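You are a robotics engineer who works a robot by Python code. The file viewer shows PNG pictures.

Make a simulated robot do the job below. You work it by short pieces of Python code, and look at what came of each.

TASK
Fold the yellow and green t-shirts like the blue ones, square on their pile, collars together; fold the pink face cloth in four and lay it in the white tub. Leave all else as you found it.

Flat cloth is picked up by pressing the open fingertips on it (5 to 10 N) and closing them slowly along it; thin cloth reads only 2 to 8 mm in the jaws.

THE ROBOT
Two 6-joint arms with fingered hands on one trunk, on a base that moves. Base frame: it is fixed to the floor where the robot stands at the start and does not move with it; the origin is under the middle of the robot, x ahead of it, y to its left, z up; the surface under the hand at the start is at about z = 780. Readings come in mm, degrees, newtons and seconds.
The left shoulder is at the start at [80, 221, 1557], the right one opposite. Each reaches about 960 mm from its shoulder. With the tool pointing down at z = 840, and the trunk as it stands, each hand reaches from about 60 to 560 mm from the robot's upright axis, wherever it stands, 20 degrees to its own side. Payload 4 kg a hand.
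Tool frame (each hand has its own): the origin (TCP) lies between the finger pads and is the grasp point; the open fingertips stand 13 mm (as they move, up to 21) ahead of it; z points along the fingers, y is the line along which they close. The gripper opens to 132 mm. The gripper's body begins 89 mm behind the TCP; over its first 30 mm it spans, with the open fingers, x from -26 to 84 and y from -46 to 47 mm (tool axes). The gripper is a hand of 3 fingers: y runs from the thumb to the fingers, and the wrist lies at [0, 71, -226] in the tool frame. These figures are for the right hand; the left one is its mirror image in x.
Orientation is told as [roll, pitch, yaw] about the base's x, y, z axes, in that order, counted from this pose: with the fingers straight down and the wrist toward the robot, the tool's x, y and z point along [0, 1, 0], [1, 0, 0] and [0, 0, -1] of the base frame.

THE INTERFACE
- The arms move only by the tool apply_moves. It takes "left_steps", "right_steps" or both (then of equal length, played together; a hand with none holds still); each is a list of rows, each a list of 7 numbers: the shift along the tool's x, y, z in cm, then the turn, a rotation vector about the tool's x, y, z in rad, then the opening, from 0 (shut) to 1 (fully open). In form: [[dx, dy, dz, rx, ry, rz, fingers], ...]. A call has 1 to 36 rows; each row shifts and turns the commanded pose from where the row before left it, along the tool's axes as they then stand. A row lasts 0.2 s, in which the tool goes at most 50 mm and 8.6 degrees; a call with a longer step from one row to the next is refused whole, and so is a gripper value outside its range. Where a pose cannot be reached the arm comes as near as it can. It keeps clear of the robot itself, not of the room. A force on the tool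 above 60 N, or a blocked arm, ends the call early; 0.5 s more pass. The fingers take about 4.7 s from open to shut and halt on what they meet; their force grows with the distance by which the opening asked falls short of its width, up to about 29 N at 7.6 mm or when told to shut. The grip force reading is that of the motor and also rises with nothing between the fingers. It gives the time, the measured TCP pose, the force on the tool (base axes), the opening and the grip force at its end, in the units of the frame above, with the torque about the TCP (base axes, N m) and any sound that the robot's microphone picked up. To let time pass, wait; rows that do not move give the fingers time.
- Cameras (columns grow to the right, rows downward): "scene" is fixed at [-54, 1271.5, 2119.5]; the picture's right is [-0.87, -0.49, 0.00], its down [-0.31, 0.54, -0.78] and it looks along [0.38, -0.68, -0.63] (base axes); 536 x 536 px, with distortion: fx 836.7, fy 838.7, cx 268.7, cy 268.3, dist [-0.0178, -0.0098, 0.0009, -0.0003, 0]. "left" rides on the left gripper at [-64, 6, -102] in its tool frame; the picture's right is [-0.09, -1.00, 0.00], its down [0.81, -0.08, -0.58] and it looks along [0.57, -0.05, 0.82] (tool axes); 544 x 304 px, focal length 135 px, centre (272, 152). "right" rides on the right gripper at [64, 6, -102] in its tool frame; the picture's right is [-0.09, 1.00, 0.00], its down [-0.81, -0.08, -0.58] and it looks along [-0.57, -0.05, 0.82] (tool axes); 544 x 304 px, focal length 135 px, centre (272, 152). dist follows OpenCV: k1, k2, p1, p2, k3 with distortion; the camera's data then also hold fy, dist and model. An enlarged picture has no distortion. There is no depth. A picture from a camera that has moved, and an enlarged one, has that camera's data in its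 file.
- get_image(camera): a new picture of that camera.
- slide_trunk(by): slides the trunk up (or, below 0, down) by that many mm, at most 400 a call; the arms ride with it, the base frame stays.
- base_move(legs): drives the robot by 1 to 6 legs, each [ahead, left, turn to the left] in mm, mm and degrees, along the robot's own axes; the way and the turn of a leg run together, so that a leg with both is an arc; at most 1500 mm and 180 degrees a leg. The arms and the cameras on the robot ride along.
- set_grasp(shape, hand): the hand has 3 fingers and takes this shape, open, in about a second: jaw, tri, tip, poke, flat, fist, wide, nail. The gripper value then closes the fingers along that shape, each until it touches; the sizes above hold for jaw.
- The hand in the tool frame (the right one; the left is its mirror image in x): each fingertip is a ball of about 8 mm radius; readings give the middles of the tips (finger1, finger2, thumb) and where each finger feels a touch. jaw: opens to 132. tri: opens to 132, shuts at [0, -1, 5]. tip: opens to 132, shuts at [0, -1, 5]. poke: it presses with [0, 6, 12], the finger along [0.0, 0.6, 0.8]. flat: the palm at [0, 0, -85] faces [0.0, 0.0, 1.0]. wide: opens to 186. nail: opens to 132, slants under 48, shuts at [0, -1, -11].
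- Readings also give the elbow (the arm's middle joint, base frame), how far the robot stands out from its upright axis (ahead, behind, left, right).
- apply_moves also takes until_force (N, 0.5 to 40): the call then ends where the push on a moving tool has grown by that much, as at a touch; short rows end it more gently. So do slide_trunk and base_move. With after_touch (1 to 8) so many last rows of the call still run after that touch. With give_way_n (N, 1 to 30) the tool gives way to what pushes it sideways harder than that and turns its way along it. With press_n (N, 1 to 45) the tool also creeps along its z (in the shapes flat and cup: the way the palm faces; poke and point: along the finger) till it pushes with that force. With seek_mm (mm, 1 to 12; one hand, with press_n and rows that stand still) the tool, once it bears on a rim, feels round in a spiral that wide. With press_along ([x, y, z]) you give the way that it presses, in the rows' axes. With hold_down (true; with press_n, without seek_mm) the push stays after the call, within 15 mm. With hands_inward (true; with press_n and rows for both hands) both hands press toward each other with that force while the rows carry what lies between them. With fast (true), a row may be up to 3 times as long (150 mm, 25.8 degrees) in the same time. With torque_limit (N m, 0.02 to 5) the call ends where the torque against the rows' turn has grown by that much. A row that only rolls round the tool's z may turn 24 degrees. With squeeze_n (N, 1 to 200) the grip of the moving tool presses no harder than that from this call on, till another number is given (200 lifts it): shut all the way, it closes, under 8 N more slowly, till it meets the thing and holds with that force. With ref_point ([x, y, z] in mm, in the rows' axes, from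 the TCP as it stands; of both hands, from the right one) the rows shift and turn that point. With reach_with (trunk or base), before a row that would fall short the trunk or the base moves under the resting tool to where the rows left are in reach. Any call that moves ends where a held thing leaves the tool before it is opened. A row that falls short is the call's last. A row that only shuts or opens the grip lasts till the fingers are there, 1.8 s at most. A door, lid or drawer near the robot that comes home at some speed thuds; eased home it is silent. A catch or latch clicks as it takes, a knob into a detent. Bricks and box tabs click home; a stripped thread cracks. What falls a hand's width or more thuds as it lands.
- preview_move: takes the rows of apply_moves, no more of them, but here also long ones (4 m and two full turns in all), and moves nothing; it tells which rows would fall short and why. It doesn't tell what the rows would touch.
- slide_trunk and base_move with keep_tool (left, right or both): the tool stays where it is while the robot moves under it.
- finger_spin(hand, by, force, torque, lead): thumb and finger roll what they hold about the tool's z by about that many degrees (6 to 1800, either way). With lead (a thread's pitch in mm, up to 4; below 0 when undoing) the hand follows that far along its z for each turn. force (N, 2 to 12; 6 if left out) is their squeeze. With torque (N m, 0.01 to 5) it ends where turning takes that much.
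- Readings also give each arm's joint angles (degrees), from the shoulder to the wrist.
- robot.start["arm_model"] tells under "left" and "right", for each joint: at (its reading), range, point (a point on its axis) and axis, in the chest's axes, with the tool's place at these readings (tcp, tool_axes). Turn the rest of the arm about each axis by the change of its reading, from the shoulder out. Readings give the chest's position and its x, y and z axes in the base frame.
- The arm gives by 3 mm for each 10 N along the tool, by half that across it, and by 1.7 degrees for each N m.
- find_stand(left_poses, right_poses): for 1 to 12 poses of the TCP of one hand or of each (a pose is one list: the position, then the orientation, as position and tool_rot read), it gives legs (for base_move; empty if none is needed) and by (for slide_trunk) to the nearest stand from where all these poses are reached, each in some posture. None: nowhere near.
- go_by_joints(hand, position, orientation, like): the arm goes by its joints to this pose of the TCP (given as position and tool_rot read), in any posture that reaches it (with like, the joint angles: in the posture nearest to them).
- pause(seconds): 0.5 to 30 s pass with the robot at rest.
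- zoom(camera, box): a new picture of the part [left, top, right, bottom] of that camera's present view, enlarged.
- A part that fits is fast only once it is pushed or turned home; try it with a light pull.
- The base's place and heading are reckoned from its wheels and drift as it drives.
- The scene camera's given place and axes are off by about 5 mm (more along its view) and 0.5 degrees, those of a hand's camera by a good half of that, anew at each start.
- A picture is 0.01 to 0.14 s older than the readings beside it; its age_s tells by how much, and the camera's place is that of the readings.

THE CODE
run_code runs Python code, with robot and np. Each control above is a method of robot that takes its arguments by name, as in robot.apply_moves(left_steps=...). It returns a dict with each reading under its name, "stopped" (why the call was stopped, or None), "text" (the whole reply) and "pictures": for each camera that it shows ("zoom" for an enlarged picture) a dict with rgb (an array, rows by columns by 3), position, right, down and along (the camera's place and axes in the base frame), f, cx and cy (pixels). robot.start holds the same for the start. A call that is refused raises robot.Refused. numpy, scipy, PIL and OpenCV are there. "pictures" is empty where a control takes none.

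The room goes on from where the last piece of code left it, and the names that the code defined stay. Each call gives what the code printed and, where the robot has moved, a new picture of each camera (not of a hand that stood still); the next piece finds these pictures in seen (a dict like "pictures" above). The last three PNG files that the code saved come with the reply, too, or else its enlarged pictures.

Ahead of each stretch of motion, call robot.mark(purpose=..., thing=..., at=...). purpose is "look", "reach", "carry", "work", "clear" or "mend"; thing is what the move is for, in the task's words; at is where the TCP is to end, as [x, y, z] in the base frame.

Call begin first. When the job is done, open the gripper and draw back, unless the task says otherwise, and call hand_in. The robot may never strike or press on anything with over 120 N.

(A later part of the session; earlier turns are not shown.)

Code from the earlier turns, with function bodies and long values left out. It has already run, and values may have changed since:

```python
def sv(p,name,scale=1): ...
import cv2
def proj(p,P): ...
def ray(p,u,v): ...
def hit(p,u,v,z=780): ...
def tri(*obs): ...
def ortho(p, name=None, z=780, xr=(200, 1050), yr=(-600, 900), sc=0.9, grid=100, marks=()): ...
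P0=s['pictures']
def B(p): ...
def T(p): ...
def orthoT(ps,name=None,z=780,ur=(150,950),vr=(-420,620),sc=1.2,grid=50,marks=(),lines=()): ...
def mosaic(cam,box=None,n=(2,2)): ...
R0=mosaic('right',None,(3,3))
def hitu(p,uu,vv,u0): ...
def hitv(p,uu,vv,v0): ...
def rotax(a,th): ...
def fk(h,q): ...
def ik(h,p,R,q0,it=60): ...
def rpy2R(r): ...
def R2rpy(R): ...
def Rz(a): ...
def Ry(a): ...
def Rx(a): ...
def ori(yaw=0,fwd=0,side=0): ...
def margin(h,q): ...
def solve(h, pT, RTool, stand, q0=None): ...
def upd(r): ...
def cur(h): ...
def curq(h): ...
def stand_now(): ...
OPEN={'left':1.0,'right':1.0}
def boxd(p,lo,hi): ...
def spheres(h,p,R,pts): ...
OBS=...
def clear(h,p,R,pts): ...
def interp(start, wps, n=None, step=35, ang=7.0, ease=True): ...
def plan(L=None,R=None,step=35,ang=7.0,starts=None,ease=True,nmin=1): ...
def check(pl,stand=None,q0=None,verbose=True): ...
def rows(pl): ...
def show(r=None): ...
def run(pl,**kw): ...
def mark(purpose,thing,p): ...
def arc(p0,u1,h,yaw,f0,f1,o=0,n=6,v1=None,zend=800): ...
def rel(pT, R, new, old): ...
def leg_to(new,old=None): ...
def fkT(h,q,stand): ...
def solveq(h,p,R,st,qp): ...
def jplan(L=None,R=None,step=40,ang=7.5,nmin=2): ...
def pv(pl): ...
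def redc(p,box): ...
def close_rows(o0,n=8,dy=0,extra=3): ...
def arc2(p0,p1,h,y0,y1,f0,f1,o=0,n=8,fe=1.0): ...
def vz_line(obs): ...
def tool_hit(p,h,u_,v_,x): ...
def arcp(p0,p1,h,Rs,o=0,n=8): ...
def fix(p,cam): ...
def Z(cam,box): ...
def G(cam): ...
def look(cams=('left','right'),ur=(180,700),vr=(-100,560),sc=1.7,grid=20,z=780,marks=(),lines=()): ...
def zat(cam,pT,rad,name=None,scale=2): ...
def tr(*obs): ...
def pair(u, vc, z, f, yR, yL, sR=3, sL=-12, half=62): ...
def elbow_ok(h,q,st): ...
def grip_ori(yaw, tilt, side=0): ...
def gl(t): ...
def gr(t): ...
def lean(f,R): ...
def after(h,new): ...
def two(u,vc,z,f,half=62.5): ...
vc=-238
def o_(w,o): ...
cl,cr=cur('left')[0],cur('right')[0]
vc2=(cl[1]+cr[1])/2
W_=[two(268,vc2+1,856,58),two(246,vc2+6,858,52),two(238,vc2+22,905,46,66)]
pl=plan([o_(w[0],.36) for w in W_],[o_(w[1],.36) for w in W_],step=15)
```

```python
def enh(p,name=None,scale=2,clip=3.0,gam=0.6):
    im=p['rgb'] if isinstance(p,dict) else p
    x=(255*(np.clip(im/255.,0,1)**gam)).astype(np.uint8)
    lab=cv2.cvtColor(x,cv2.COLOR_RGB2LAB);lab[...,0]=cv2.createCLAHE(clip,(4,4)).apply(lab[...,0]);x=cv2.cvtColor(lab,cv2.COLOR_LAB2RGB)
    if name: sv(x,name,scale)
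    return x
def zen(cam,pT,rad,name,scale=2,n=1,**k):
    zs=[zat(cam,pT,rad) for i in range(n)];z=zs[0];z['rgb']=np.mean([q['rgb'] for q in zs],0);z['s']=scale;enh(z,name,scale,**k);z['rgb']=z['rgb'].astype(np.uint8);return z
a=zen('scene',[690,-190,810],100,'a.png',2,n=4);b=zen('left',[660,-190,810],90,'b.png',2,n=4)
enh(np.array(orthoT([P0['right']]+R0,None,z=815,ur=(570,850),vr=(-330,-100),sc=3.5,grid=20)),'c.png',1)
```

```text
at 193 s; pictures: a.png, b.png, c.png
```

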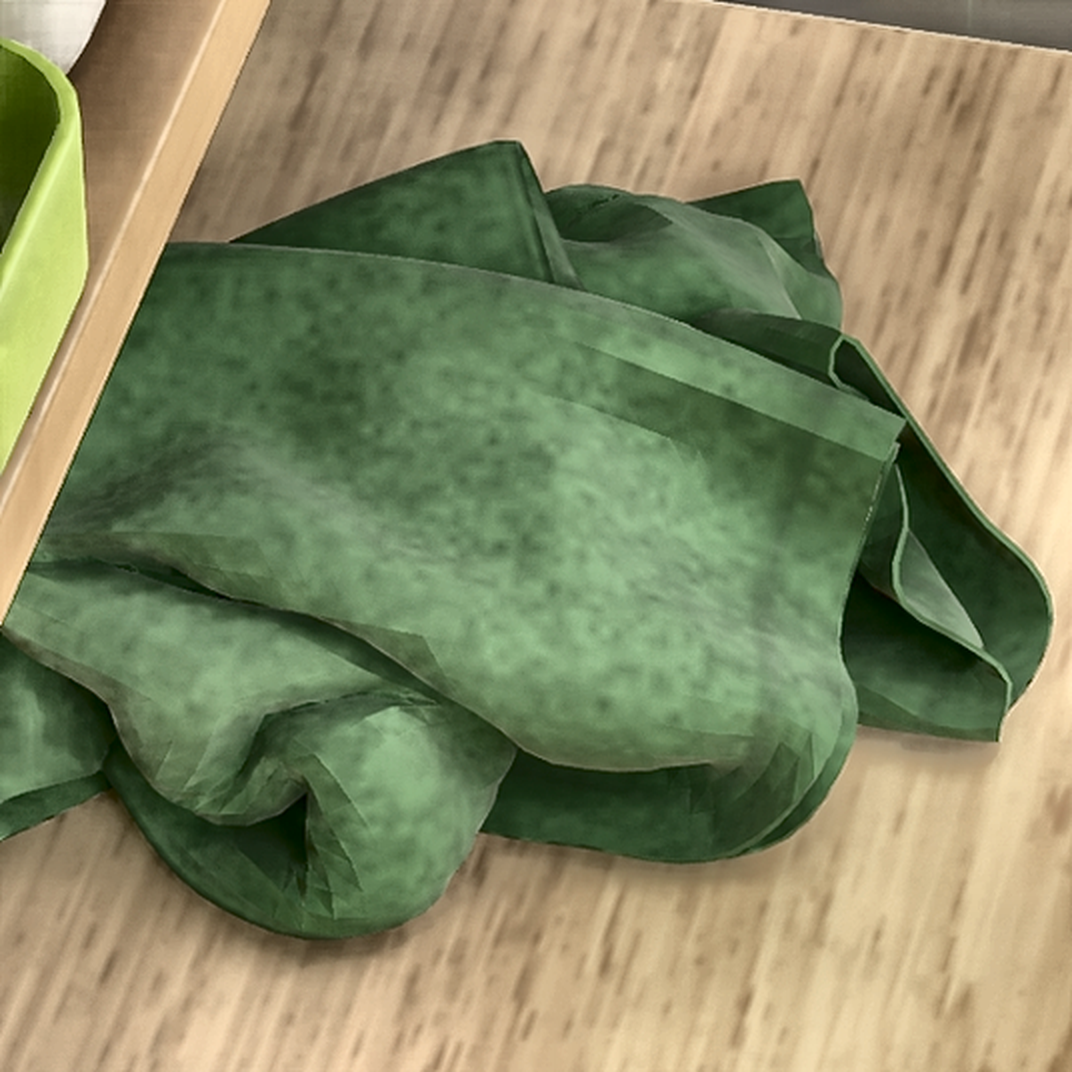

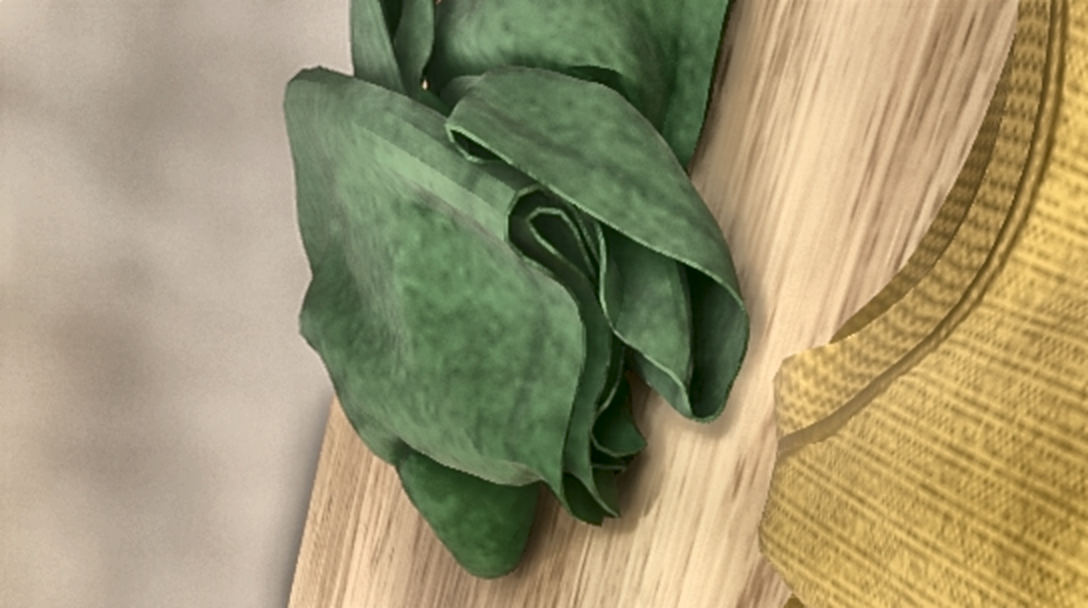

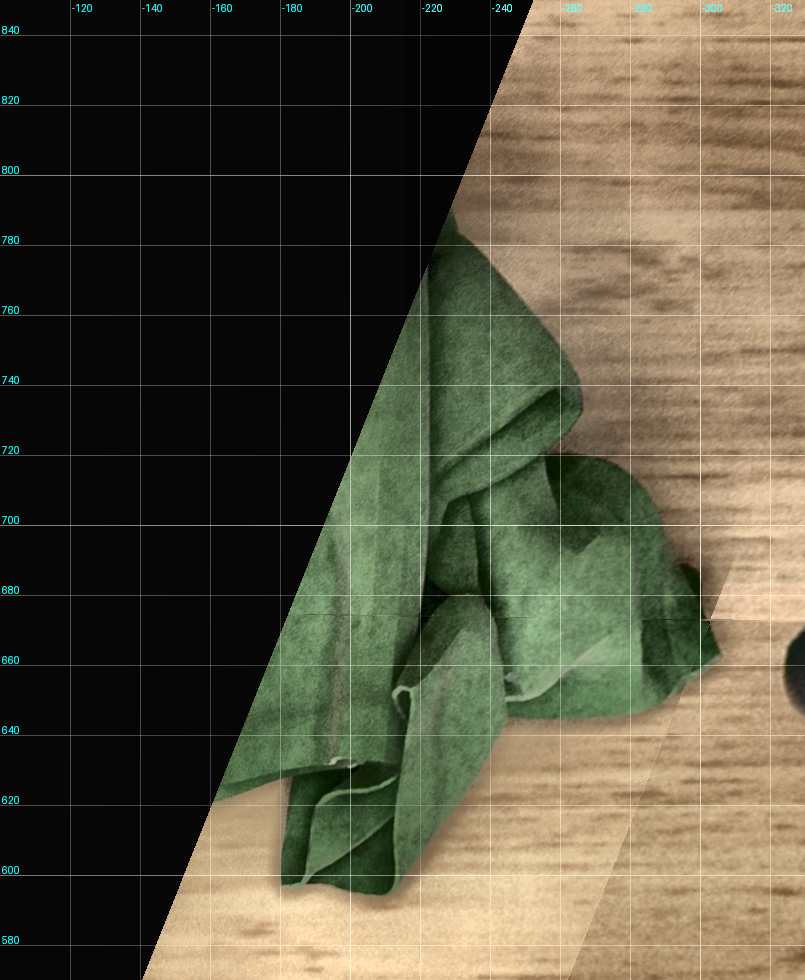

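```python
print('corner');Pc=tr((a,842,338),(b,450,130))
print('nested fold');tr((a,903,425),(b,520,195))
print('band low');tr((a,1050,610),(b,748,320));tr((a,1000,738),(b,700,420))
print('top sheet left');tr((a,855,720),(b,560,490))
for st in ((-39,-26,-12,1430),(30,20,-5,1450),(40,60,-8,1430)):
    for yw,f in ((-90,25),(-70,30),(-60,25)):
        p=np.array([655,-222,812.]);q,e,pts=solve('right',p,ori(yw,f),st);print(st,yw,f,round(e),np.round(q),clear('right',p,ori(yw,f),pts),np.round(fk('right',q)[2][2]))
```

```text
corner
[ 639. -216.  849.] [1. 1.]
nested fold
[ 626. -210.  836.] [1.2 1.2]
band low
[ 598. -213.  788.] [1.8 1.8]
[ 601. -181.  788.] [1.6 1.6]
top sheet left
[ 621. -148.  814.] [2. 2.]
(-39, -26, -12, 1430) -90 25 0 [ -9.  36.  38.  48. -62.  58.] (46.35517022187565, 'wallR') [ 324. -184. -281.]
(-39, -26, -12, 1430) -70 30 0 [ -9.  36.  37.  41. -68.  43.] (50.60816536159007, 'wallR') [ 327. -181. -278.]
(-39, -26, -12, 1430) -60 25 0 [-10.  48.  17.  37. -69.  35.] (46.616212859933725, 'shelf') [ 376. -170. -222.]
(30, 20, -5, 1450) -90 25 0 [  5.  17.  65.  46. -73.  60.] (46.350660386905474, 'wallR') [ 220. -235. -348.]
(30, 20, -5, 1450) -70 30 0 [  5.  17.  65.  40. -79.  43.] (50.60977047195314, 'wallR') [ 222. -233. -347.]
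(30, 20, -5, 1450) -60 25 0 [  4.  22.  60.  34. -86.  40.] (46.59725111687871, 'shelf') [ 250. -232. -334.]
(40, 60, -8, 1430) -90 25 0 [  7.  18.  67.  46. -78.  59.] (46.35038571376424, 'wallR') [ 226. -238. -345.]
(40, 60, -8, 1430) -70 30 0 [  6.  18.  67.  39. -84.  42.] (50.608394647216016, 'wallR') [ 228. -237. -344.]
(40, 60, -8, 1430) -60 25 0 [  5.  22.  62.  33. -91.  38.] (46.5968567985162, 'shelf') [ 255. -236. -331.]
at 193 s; pictures: none, as the robot has not moved
```

```python
OBS['pile']=([245,-330,780],[490,-140,862])
new=(20,40,-5,1455);old=stand_now()
pR,RR_=rel([575,-215,900],ori(-80,35),new,old);pL,RL_=rel([450,70,930],ori(20,40,-15),new,old);print(pR,pL)
pl=jplan([(pL,RL_,0.4)],[([300,-285,975],ori(-10,45),0.3),(pR,RR_,0.3)]);check(pl);print(np.round(pl['right'][0][::2]))
if pv(pl):
    mark('reach','green t-shirt',[640,-218,840])
    r=run(pl)
    r=upd(robot.base_move(legs=[leg_to(new)]));r=upd(robot.slide_trunk(by=-110));show()
    a=zen('scene',[650,-200,820],80,'a.png',1.6,n=2);b=zen('left',[650,-200,820],90,'b.png',2,n=2);c=zen('right',[650,-200,820],90,'c.png',2,n=2)
```

```text
[ 480.79728714 -346.73380437 1009.6       ] [ 391.46178105  -48.62448323 1039.6       ]
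left {'n': 15, 'err': np.float64(0.2), 'margin': 25, 'jump': 4, 'clear': (68, 'pile', 0), 'q': array([-19., -18., 122.,  25., -90.,  42.])}
right {'n': 15, 'err': np.float64(0.0), 'margin': 28, 'jump': 8, 'clear': (-58, 'wallR', 15), 'q': array([ 10.,   1.,  97.,  45., -86.,  54.])}
arm-arm 5
[[ 237. -277.  902.]
 [ 263. -282.  937.]
 [ 303. -285.  976.]
 [ 353. -293. 1003.]
 [ 395. -304. 1022.]
 [ 429. -316. 1029.]
 [ 456. -330. 1025.]
 [ 477. -344. 1013.]]
['every row is in reach']
STOP stopped in row 14 (right hand): the arm was blocked (hand on something outside); the commanded pose is now the measured one
left [433.6  45.6 900.1] z [ 0.65 -0.15 -0.75] y [0.71 0.48 0.51] F [0.0, 0.2, 0.7] gap 50.7 gf 0.1 q [-28. -18. 118.  20. -84.  50.]
right [ 546.4 -199.3  913.8] z [ 0.68 -0.05 -0.74] y [ 0.32 -0.88  0.35] F [0.8, -0.7, 0.4] gap 38.1 gf 0.0 q [  6.  -6. 107.  36. -87.  42.]
stand [  15.7   42.1   -4.8 1455. ] t 200.6 stopped None
Traceback (most recent call last):
  File "code85", line 10, in <module>
    a=zen('scene',[650,-200,820],80,'a.png',1.6,n=2);b=zen('left',[650,-200,820],90,'b.png',2,n=2);c=zen('right',[650,-200,820],90,'c.png',2,n=2)
                                                       ~~~^^^^^^^^^^^^^^^^^^^^^^^^^^^^^^^^^^^^^^^^
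  File "code83", line 9, in zen
    zs=[zat(cam,pT,rad) for i in range(n)];z=zs[0];z['rgb']=np.mean([q['rgb'] for q in zs],0);z['s']=scale;enh(z,name,scale,**k);z['rgb']=z['rgb'].astype(np.uint8);return z
        ~~~^^^^^^^^^^^^
  File "code58", line 29, in zat
    z=Z(cam,box);z['s']=scale
  File "code58", line 11, in Z
    def Z(cam,box): return fix(robot.zoom(camera=cam,box=list(map(int,box)))['pictures']['zoom'],cam)
                               ~~~~~~~~~~^^^^^^^^^^^^^^^^^^^^^^^^^^^^^^^^^^^
Refused: -37 is not a number from 0 to 304
at 201 s; pictures: scene, right, left, a.png
```

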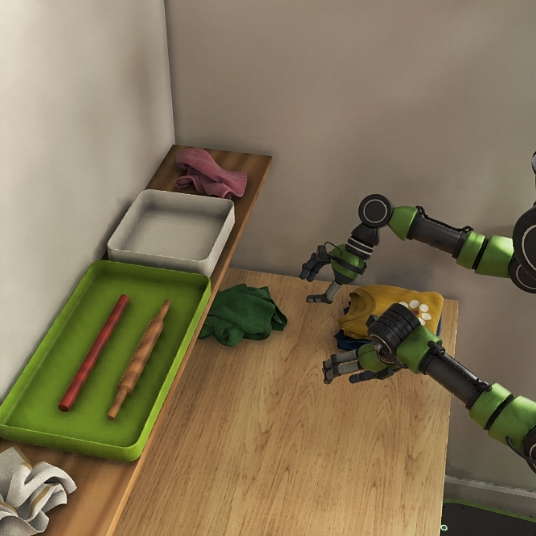

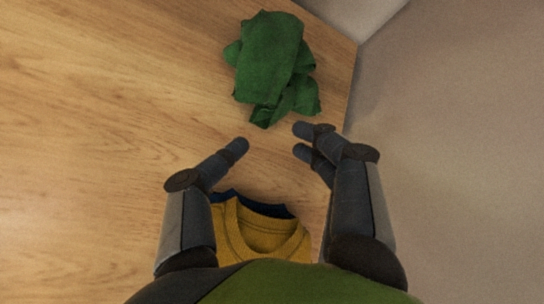

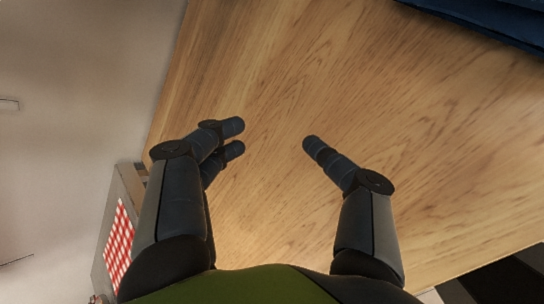

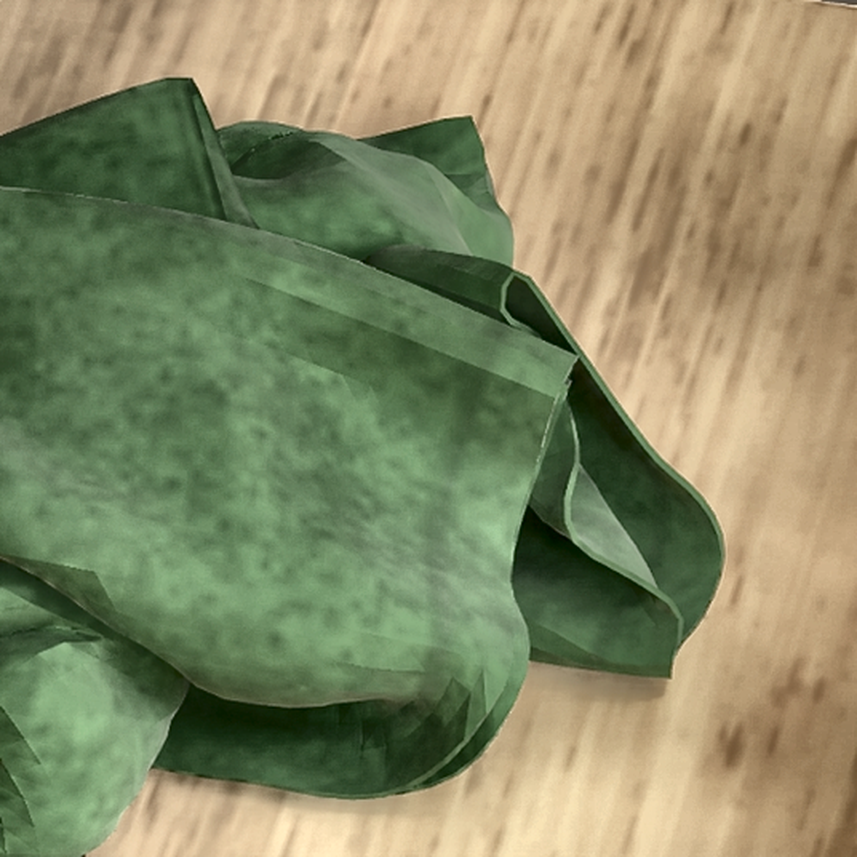

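```python
def go(pl,minc=10,**kw):
    rs=check(pl)
    for h in pl:
        if rs[h]['clear'][0]<minc and rs[h]['clear'][2]>0: raise Exception(f'too close {h} {rs[h]["clear"]}')
    if not pv(pl): raise Exception('falls short')
    r=run(pl,**kw)
    if r['stopped'] and 'as much as was asked' not in r['stopped']: show();raise Exception('stopped: '+r['stopped'])
    return r
c=zen('right',[650,-200,820],90,'c.png',2,n=3)
g=G('right');orthoT([g]+mosaic('right',[180,0,400,200],(2,2)),'b.png',ur=(560,940),vr=(-420,-80),sc=2.5,grid=20)
orthoT([P0['right']]+R0,'a.png',ur=(560,940),vr=(-420,-80),sc=2.5,grid=20)
```

```text
at 201 s; pictures: c.png, b.png, a.png
```

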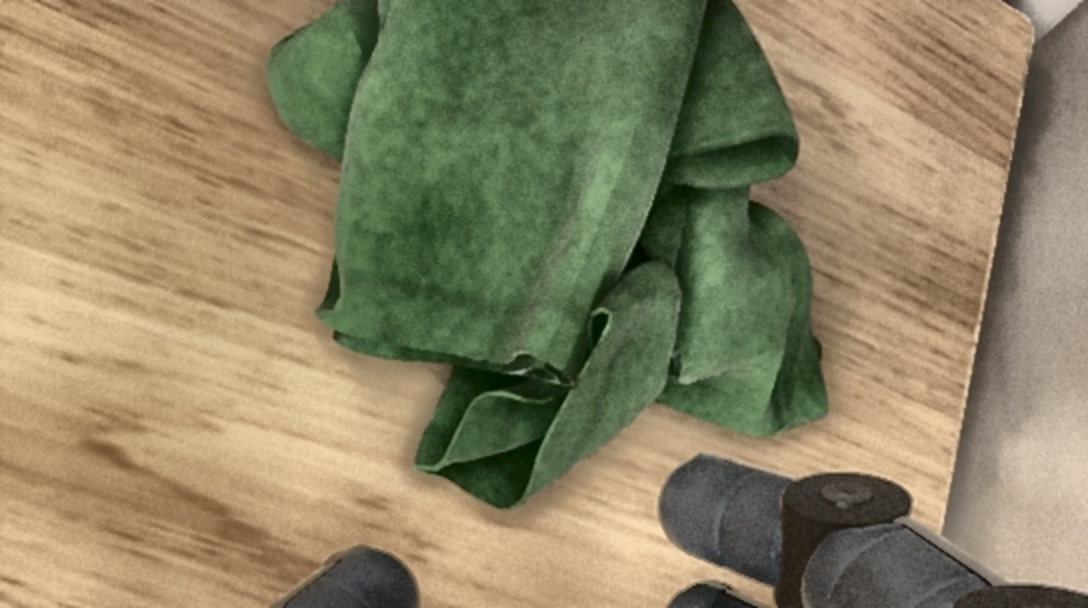

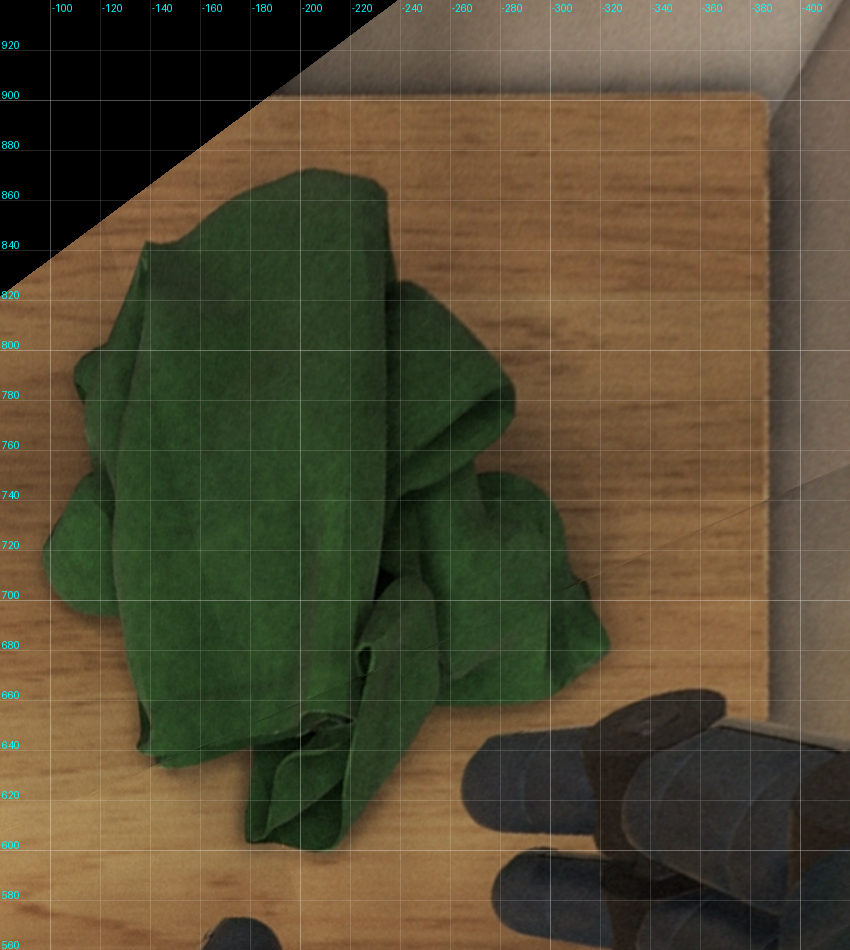

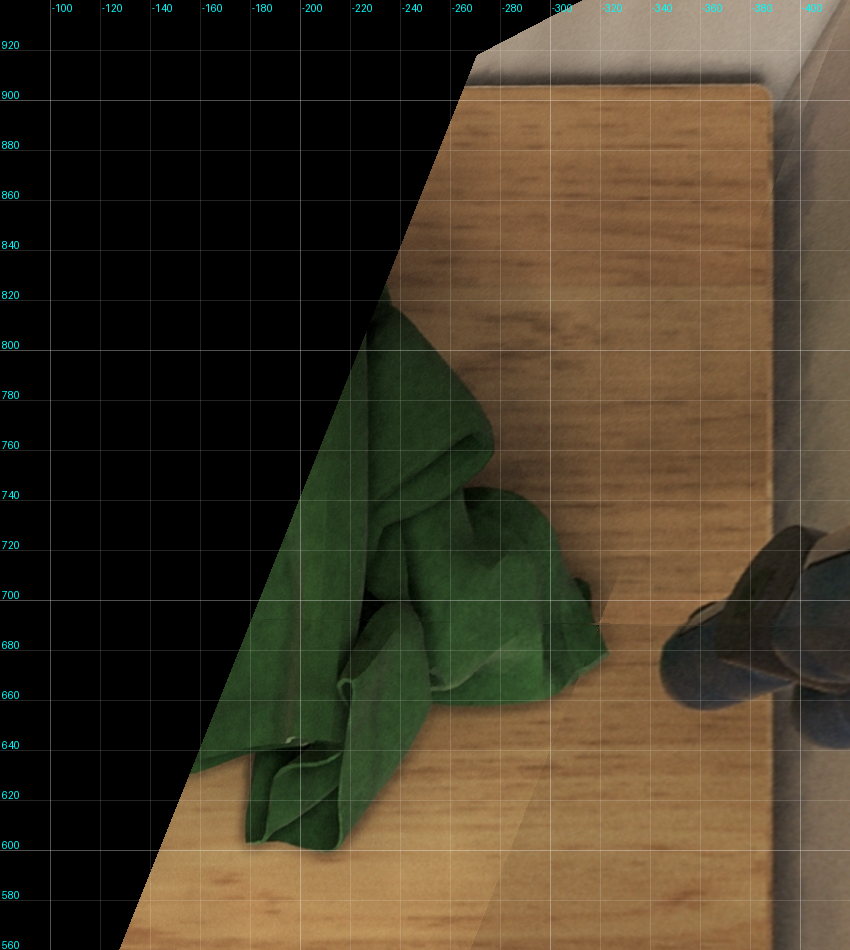

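```python
c0=c
Rg=ori(-88,42,6)
r=go(plan(None,[([600,-224,882],Rg,0.24)],step=25));show()
c=zen('right',[640,-215,840],50,'c.png',2,n=3);a=zen('scene',[635,-215,840],60,'a.png',1.6,n=2)
```

```text
right {'n': 6, 'err': np.float64(0.0), 'margin': 28, 'jump': 5, 'clear': (27, 'wallR', 6), 'q': array([ 14.,   2.,  87.,  58., -76.,  47.])}
['every row is in reach']
left [433.7  45.5 899.5] z [ 0.64 -0.15 -0.75] y [0.71 0.48 0.51] F [-0.3, 0.4, 0.9] gap 50.7 gf 0.1 q [-28. -18. 118.  20. -84.  50.]
right [ 599.4 -223.4  881.8] z [ 0.67  0.08 -0.74] y [ 0.03 -1.   -0.08] F [0.7, -0.3, -0.9] gap 31.5 gf 0.0 q [ 14.   2.  88.  58. -76.  47.]
stand [  15.7   42.1   -4.8 1455. ] t 202.9 stopped None
at 203 s; pictures: scene, right, c.png, a.png
```

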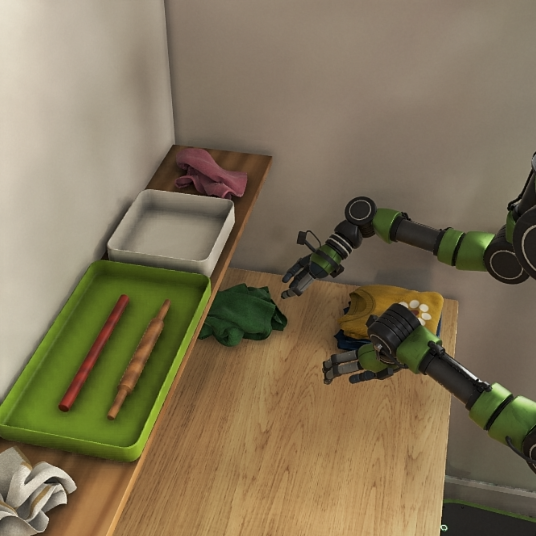

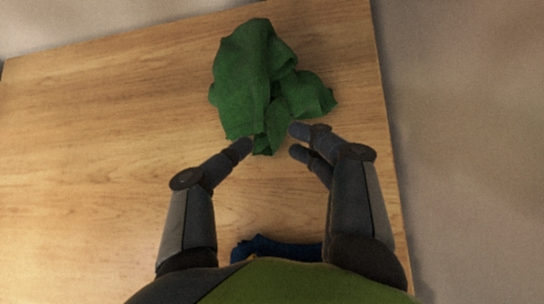

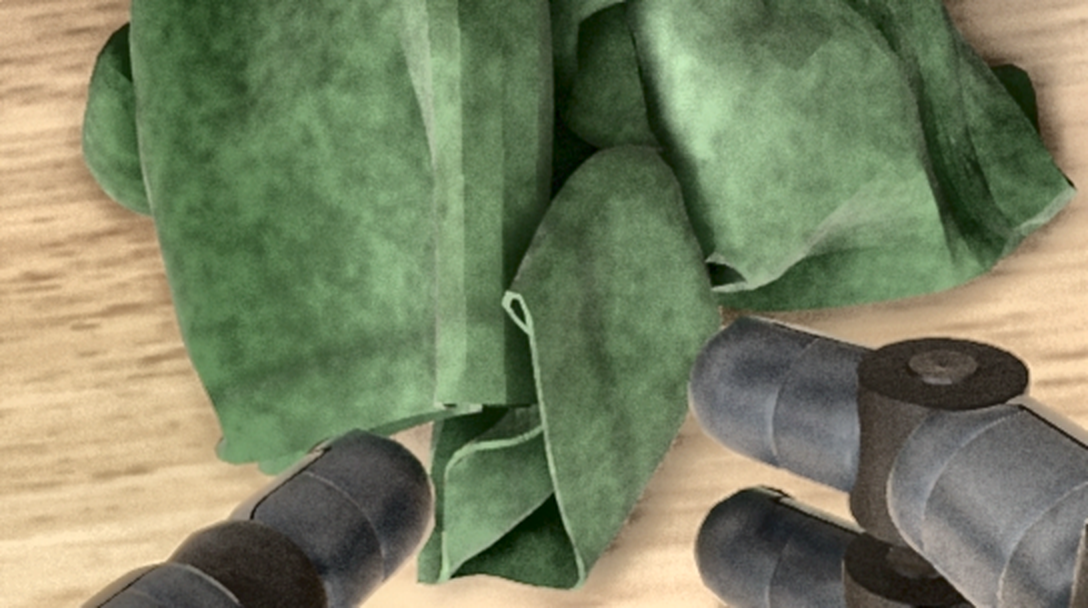

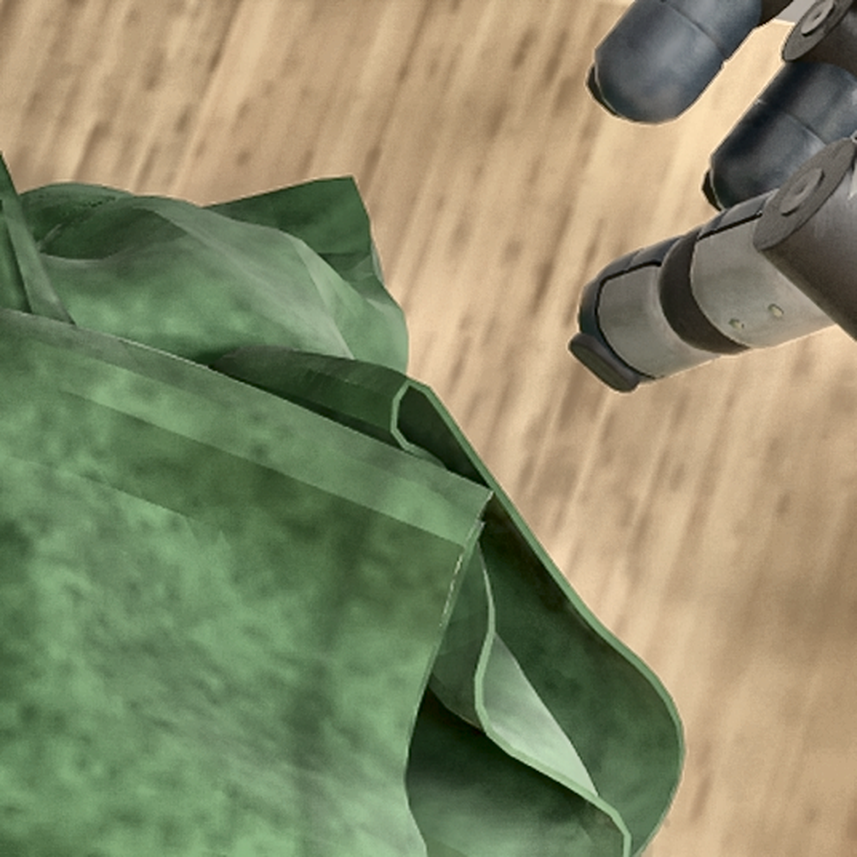

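```python
tr((c,512,295),(a,410,385),(c0,600,315));tr((c,470,405),(a,492,492));tr((c,625,150),(c0,655,265))
Rg=ori(-88,42,2)
r=go(plan(None,[([636,-222,856],Rg,0.24),([641,-237,851],Rg,0.24),([642,-240,837],Rg,0.24)],step=10));show()
c=zen('right',[640,-225,840],45,'c.png',2,n=2);a=zen('scene',[635,-215,840],60,'a.png',1.6,n=2)
```

```text
[ 637. -211.  851.] [1.  1.2 2.1]
[ 624. -202.  842.] [0.1 0.1]
[ 674. -228.  825.] [0.2 0.2]
right {'n': 9, 'err': np.float64(0.2), 'margin': 39, 'jump': 3, 'clear': (23, 'wallR', 9), 'q': array([ 13.,  10.,  71.,  57., -69.,  40.])}
['every row is in reach']
left [433.7  45.5 899.5] z [ 0.64 -0.15 -0.75] y [0.71 0.48 0.51] F [0.0, 0.3, 0.8] gap 50.7 gf 0.0 q [-28. -18. 118.  20. -84.  50.]
right [ 642.1 -240.8  836.7] z [ 0.67  0.03 -0.74] y [ 0.03 -1.   -0.01] F [0.5, -0.1, -0.6] gap 31.5 gf 0.0 q [ 13.  10.  72.  57. -70.  40.]
stand [  15.7   42.1   -4.8 1455. ] t 205.2 stopped None
at 205 s; pictures: scene, right, c.png, a.png
```

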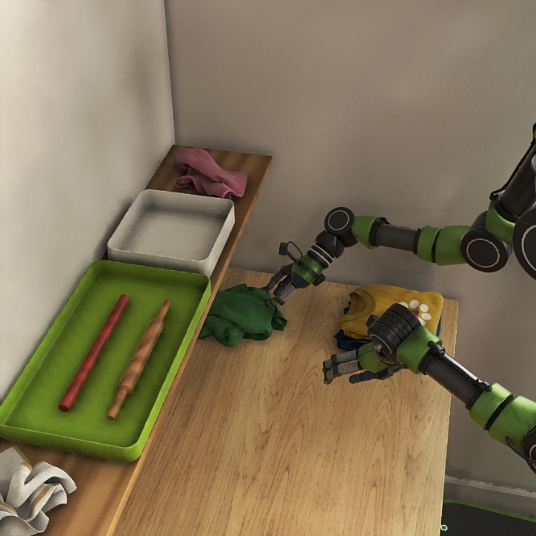

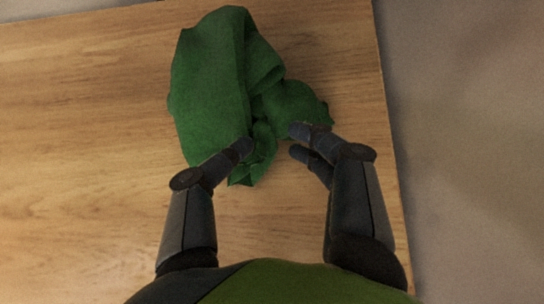

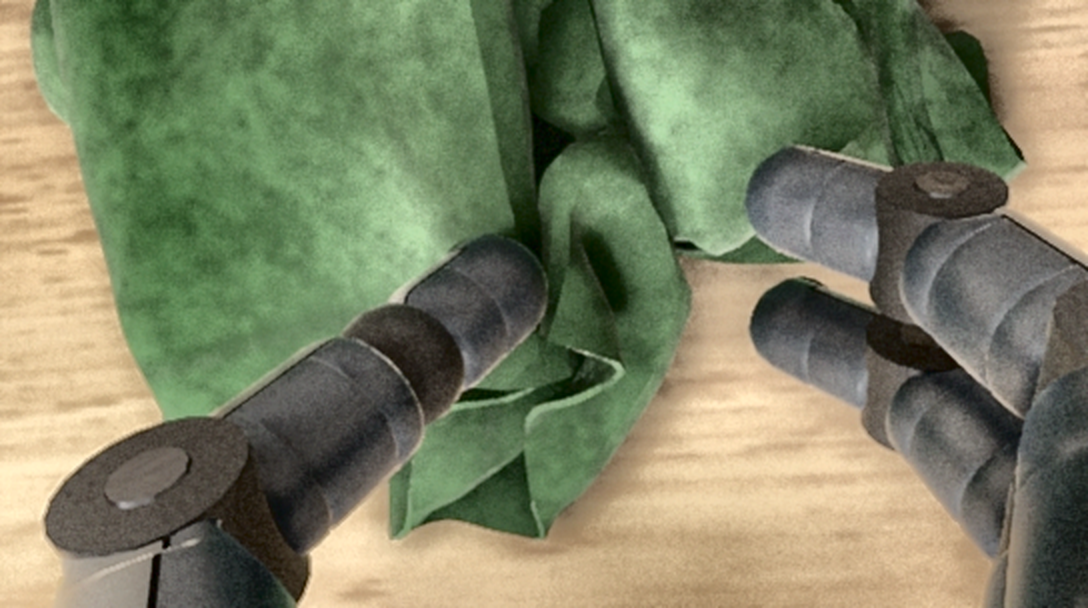

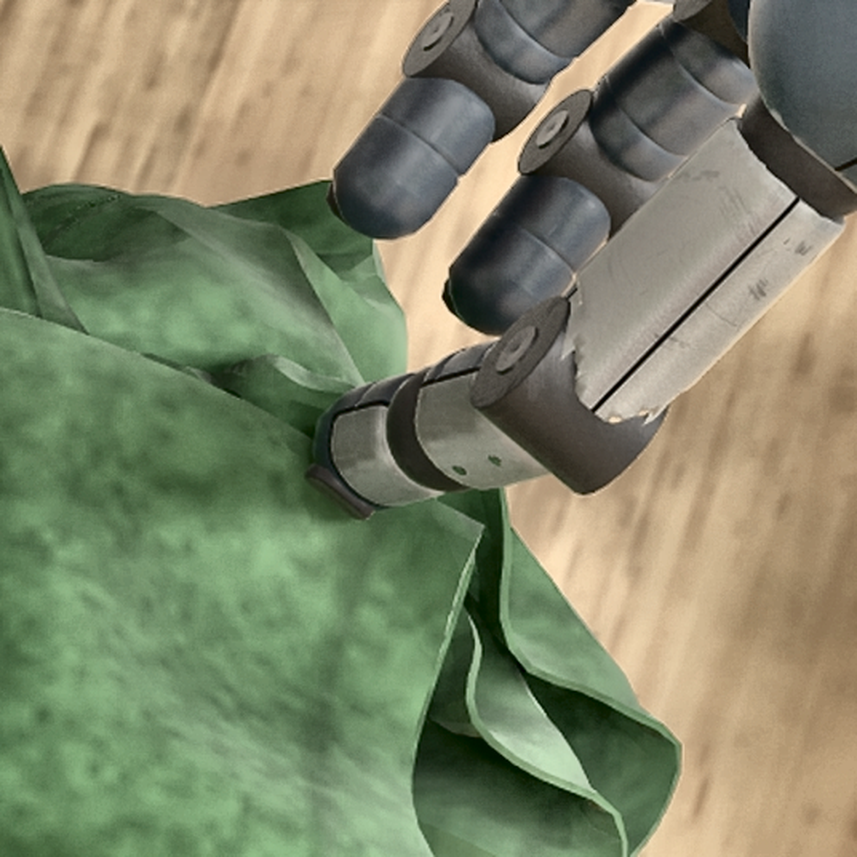

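```python
r=go(plan(None,[([638,-243,826],Rg,0.24),([637,-241,815],Rg,0.24)],step=8))
r=upd(robot.apply_moves(right_steps=close_rows(0.24,6,-8,2)));OPEN['right']=0;show()
c=zen('right',[640,-225,830],50,'c.png',2,n=2);a=zen('scene',[635,-215,830],60,'a.png',1.6,n=2)
```

```text
right {'n': 4, 'err': np.float64(0.1), 'margin': 46, 'jump': 2, 'clear': (20, 'wallR', 2), 'q': array([ 13.,  11.,  67.,  58., -67.,  36.])}
['every row is in reach']
left [433.7  45.5 899.5] z [ 0.64 -0.15 -0.75] y [0.71 0.48 0.51] F [0.0, 0.3, 0.9] gap 50.7 gf 0.2 q [-28. -18. 118.  20. -84.  50.]
right [ 636.6 -232.6  815.3] z [ 0.67  0.03 -0.75] y [ 0.03 -1.   -0.01] F [1.1, -0.5, -0.3] gap 0.0 gf 29.0 q [ 12.  10.  68.  58. -67.  37.]
stand [  15.7   42.1   -4.8 1455. ] t 208.8 stopped None
at 210 s; pictures: scene, right, c.png, a.png
```

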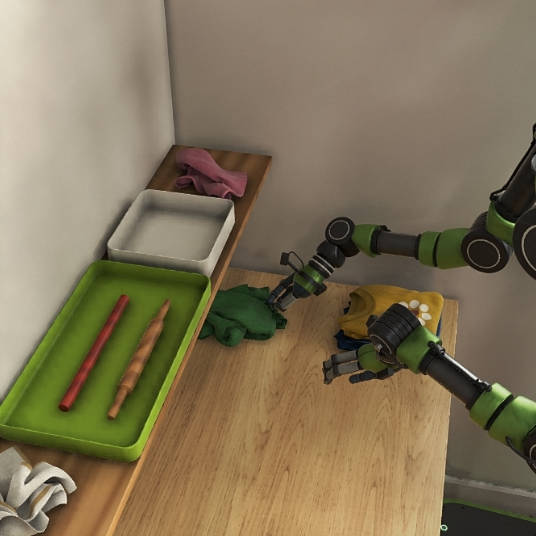

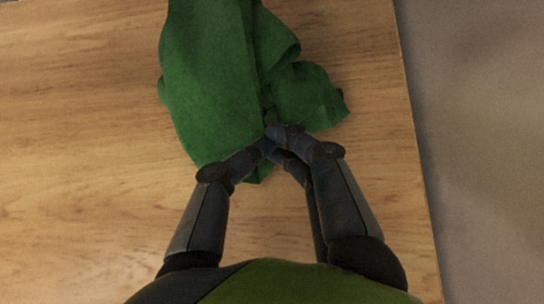

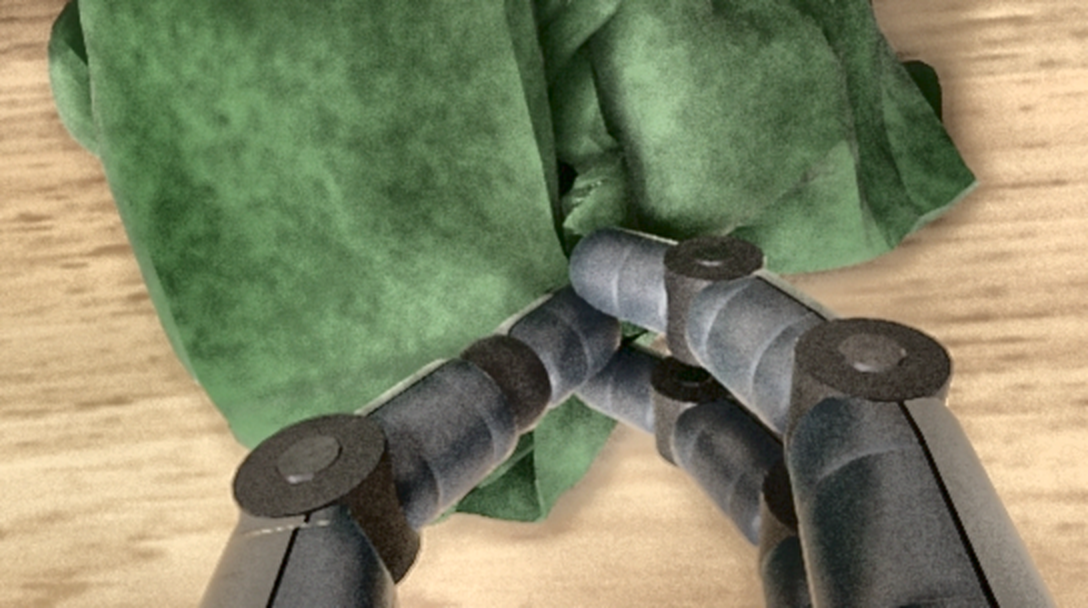

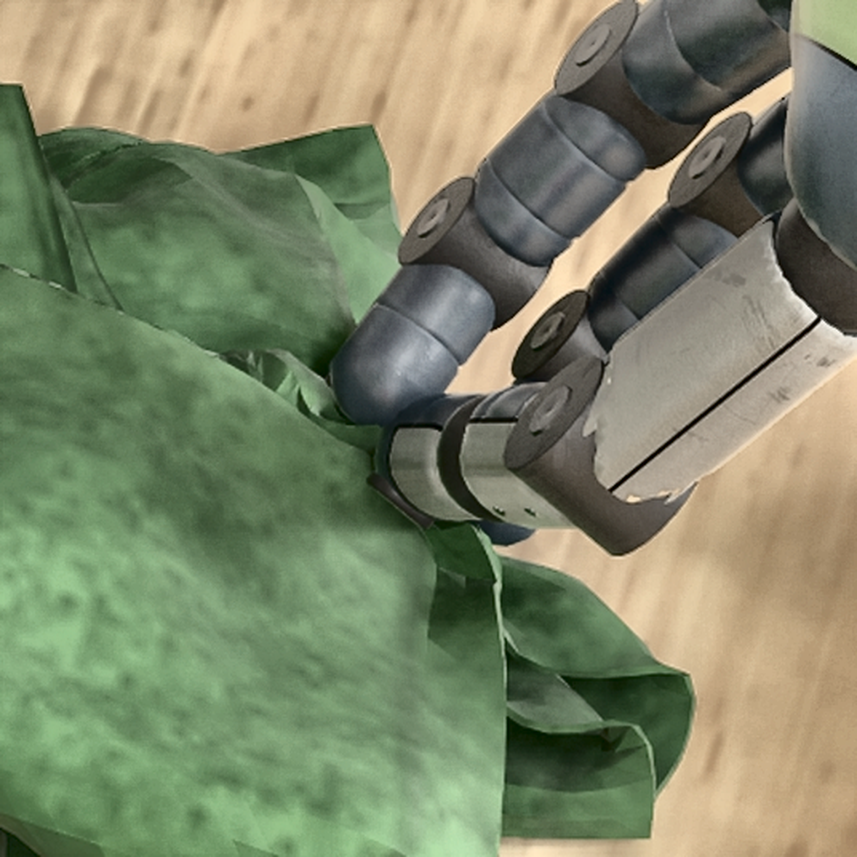

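```python
mark('mend','green t-shirt',[625,-228,798])
Rg=ori(-88,24,0)
r=go(plan(None,[([630,-234,835],ori(-88,36,0),0.15),([618,-228,858],Rg,0.34)],step=12));show()
c=zen('right',[630,-220,800],60,'c.png',2,n=3);a=zen('scene',[635,-215,810],70,'a.png',1.6,n=2)
enh(np.array(orthoT([G('right'),c],None,z=795,ur=(570,710),vr=(-300,-140),sc=5,grid=10)),'b.png',1)
```

```text
right {'n': 5, 'err': np.float64(0.0), 'margin': 32, 'jump': 7, 'clear': (30, 'wallR', 0), 'q': array([  9.,  13.,  77.,  44., -83.,  63.])}
['every row is in reach']
left [433.6  45.5 899.5] z [ 0.64 -0.15 -0.75] y [0.71 0.48 0.51] F [-0.2, 0.4, 1.0] gap 50.7 gf 0.1 q [-28. -18. 118.  20. -84.  50.]
right [ 617.9 -229.1  858.1] z [ 0.41 -0.   -0.91] y [ 0.03 -1.    0.02] F [0.9, -1.4, -0.6] gap 44.4 gf 0.0 q [  9.  12.  79.  44. -83.  63.]
stand [  15.7   42.1   -4.8 1455. ] t 211.5 stopped None
at 211 s; pictures: scene, right, c.png, a.png, b.png
```

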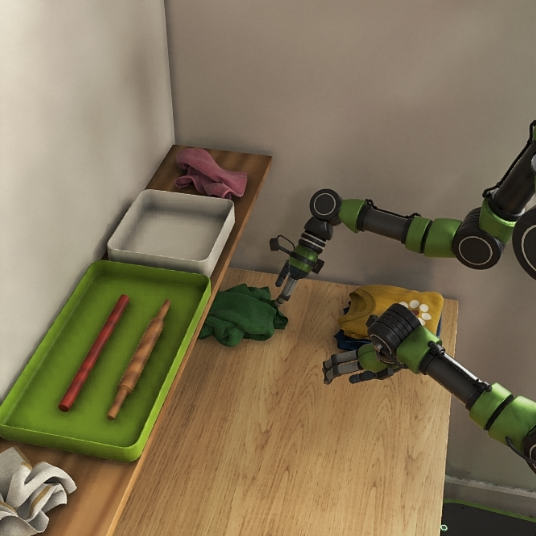

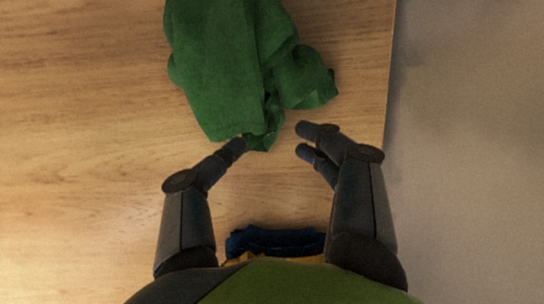

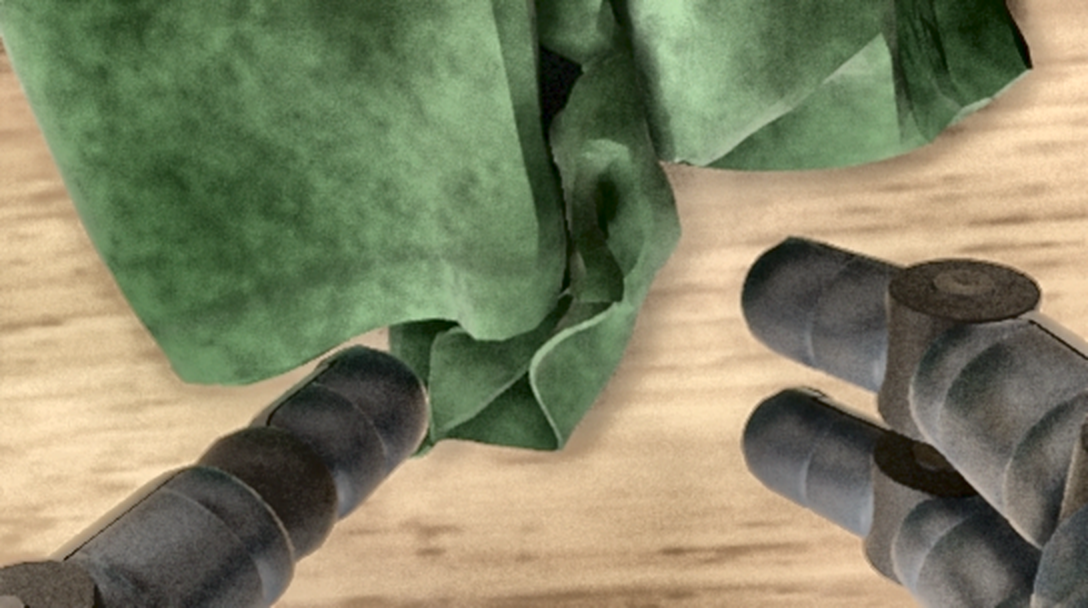

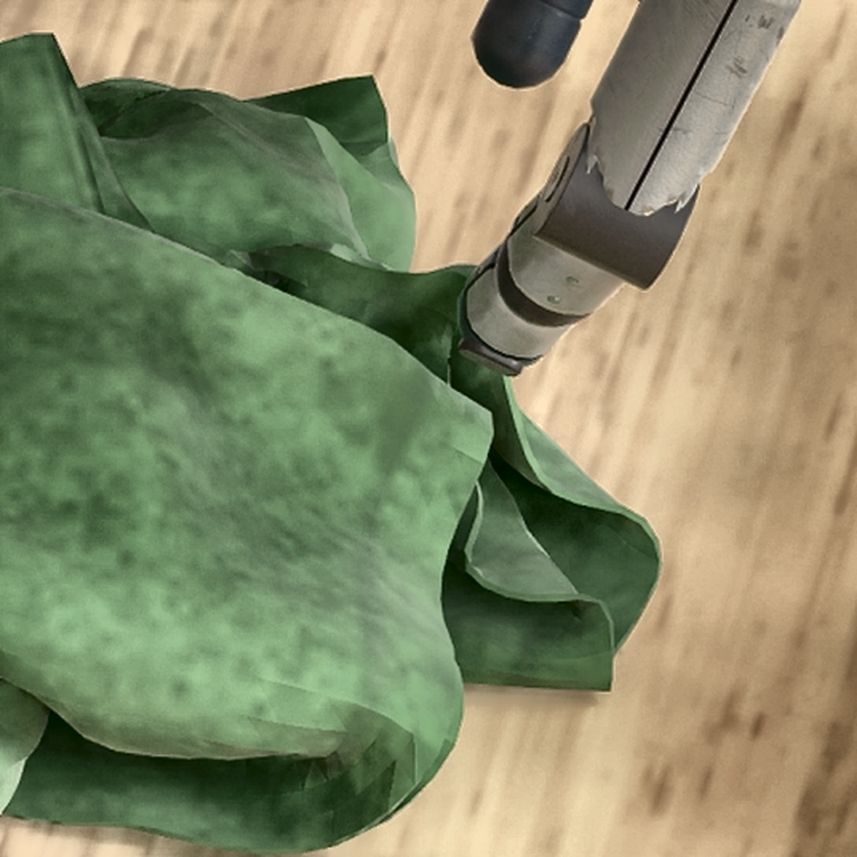

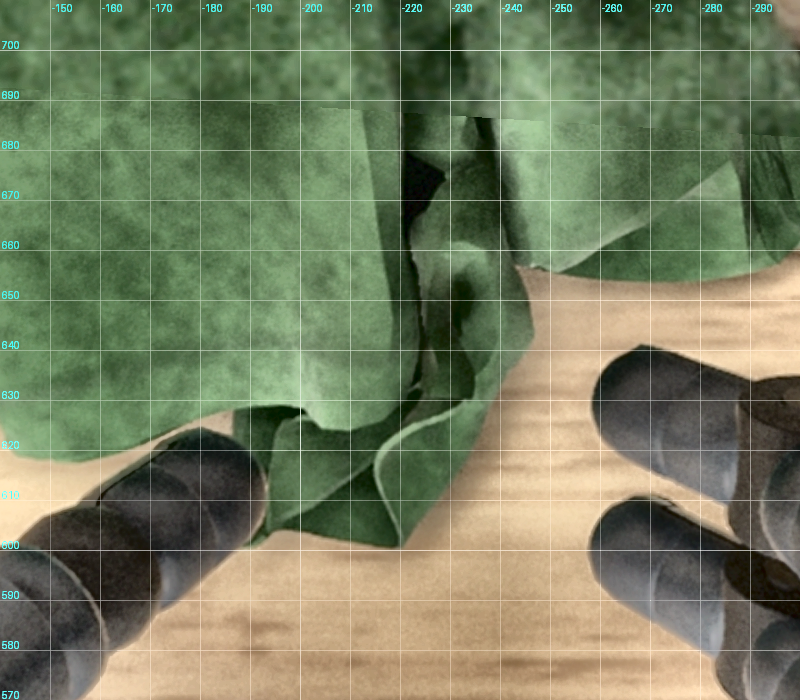

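```python
print(OBS)
show()
```

```text
{'shelf': ([665, -400, 1106], [930, 900, 1132]), 'tray': ([672, 60, 1132], [930, 560, 1175]), 'tub': ([680, -160, 1132], [930, 80, 1200]), 'wallR': ([-900, -900, 0], [1000, -397, 3000]), 'wallB': ([912, -900, 0], [1200, 900, 3000]), 'table': ([203, -380, 740], [905, 515, 780]), 'counter': ([400, 518, 780], [930, 1200, 848]), 'pile': ([245, -330, 780], [490, -140, 862])}
left [433.6  45.5 899.5] z [ 0.64 -0.15 -0.75] y [0.71 0.48 0.51] F [-0.2, 0.4, 1.0] gap 50.7 gf 0.1 q [-28. -18. 118.  20. -84.  50.]
right [ 617.9 -229.1  858.1] z [ 0.41 -0.   -0.91] y [ 0.03 -1.    0.02] F [0.9, -1.4, -0.6] gap 44.4 gf 0.0 q [  9.  12.  79.  44. -83.  63.]
stand [  15.7   42.1   -4.8 1455. ] t 211.5 stopped None
at 211 s; pictures: none, as the robot has not moved
```

```python
ps=G('scene'); sv(ps,'a.png',2)
pr=G('right'); enh(pr,'b.png',2)
pl_=G('left'); enh(pl_,'c.png',2)
```

```text
at 211 s; pictures: a.png, b.png, c.png
```

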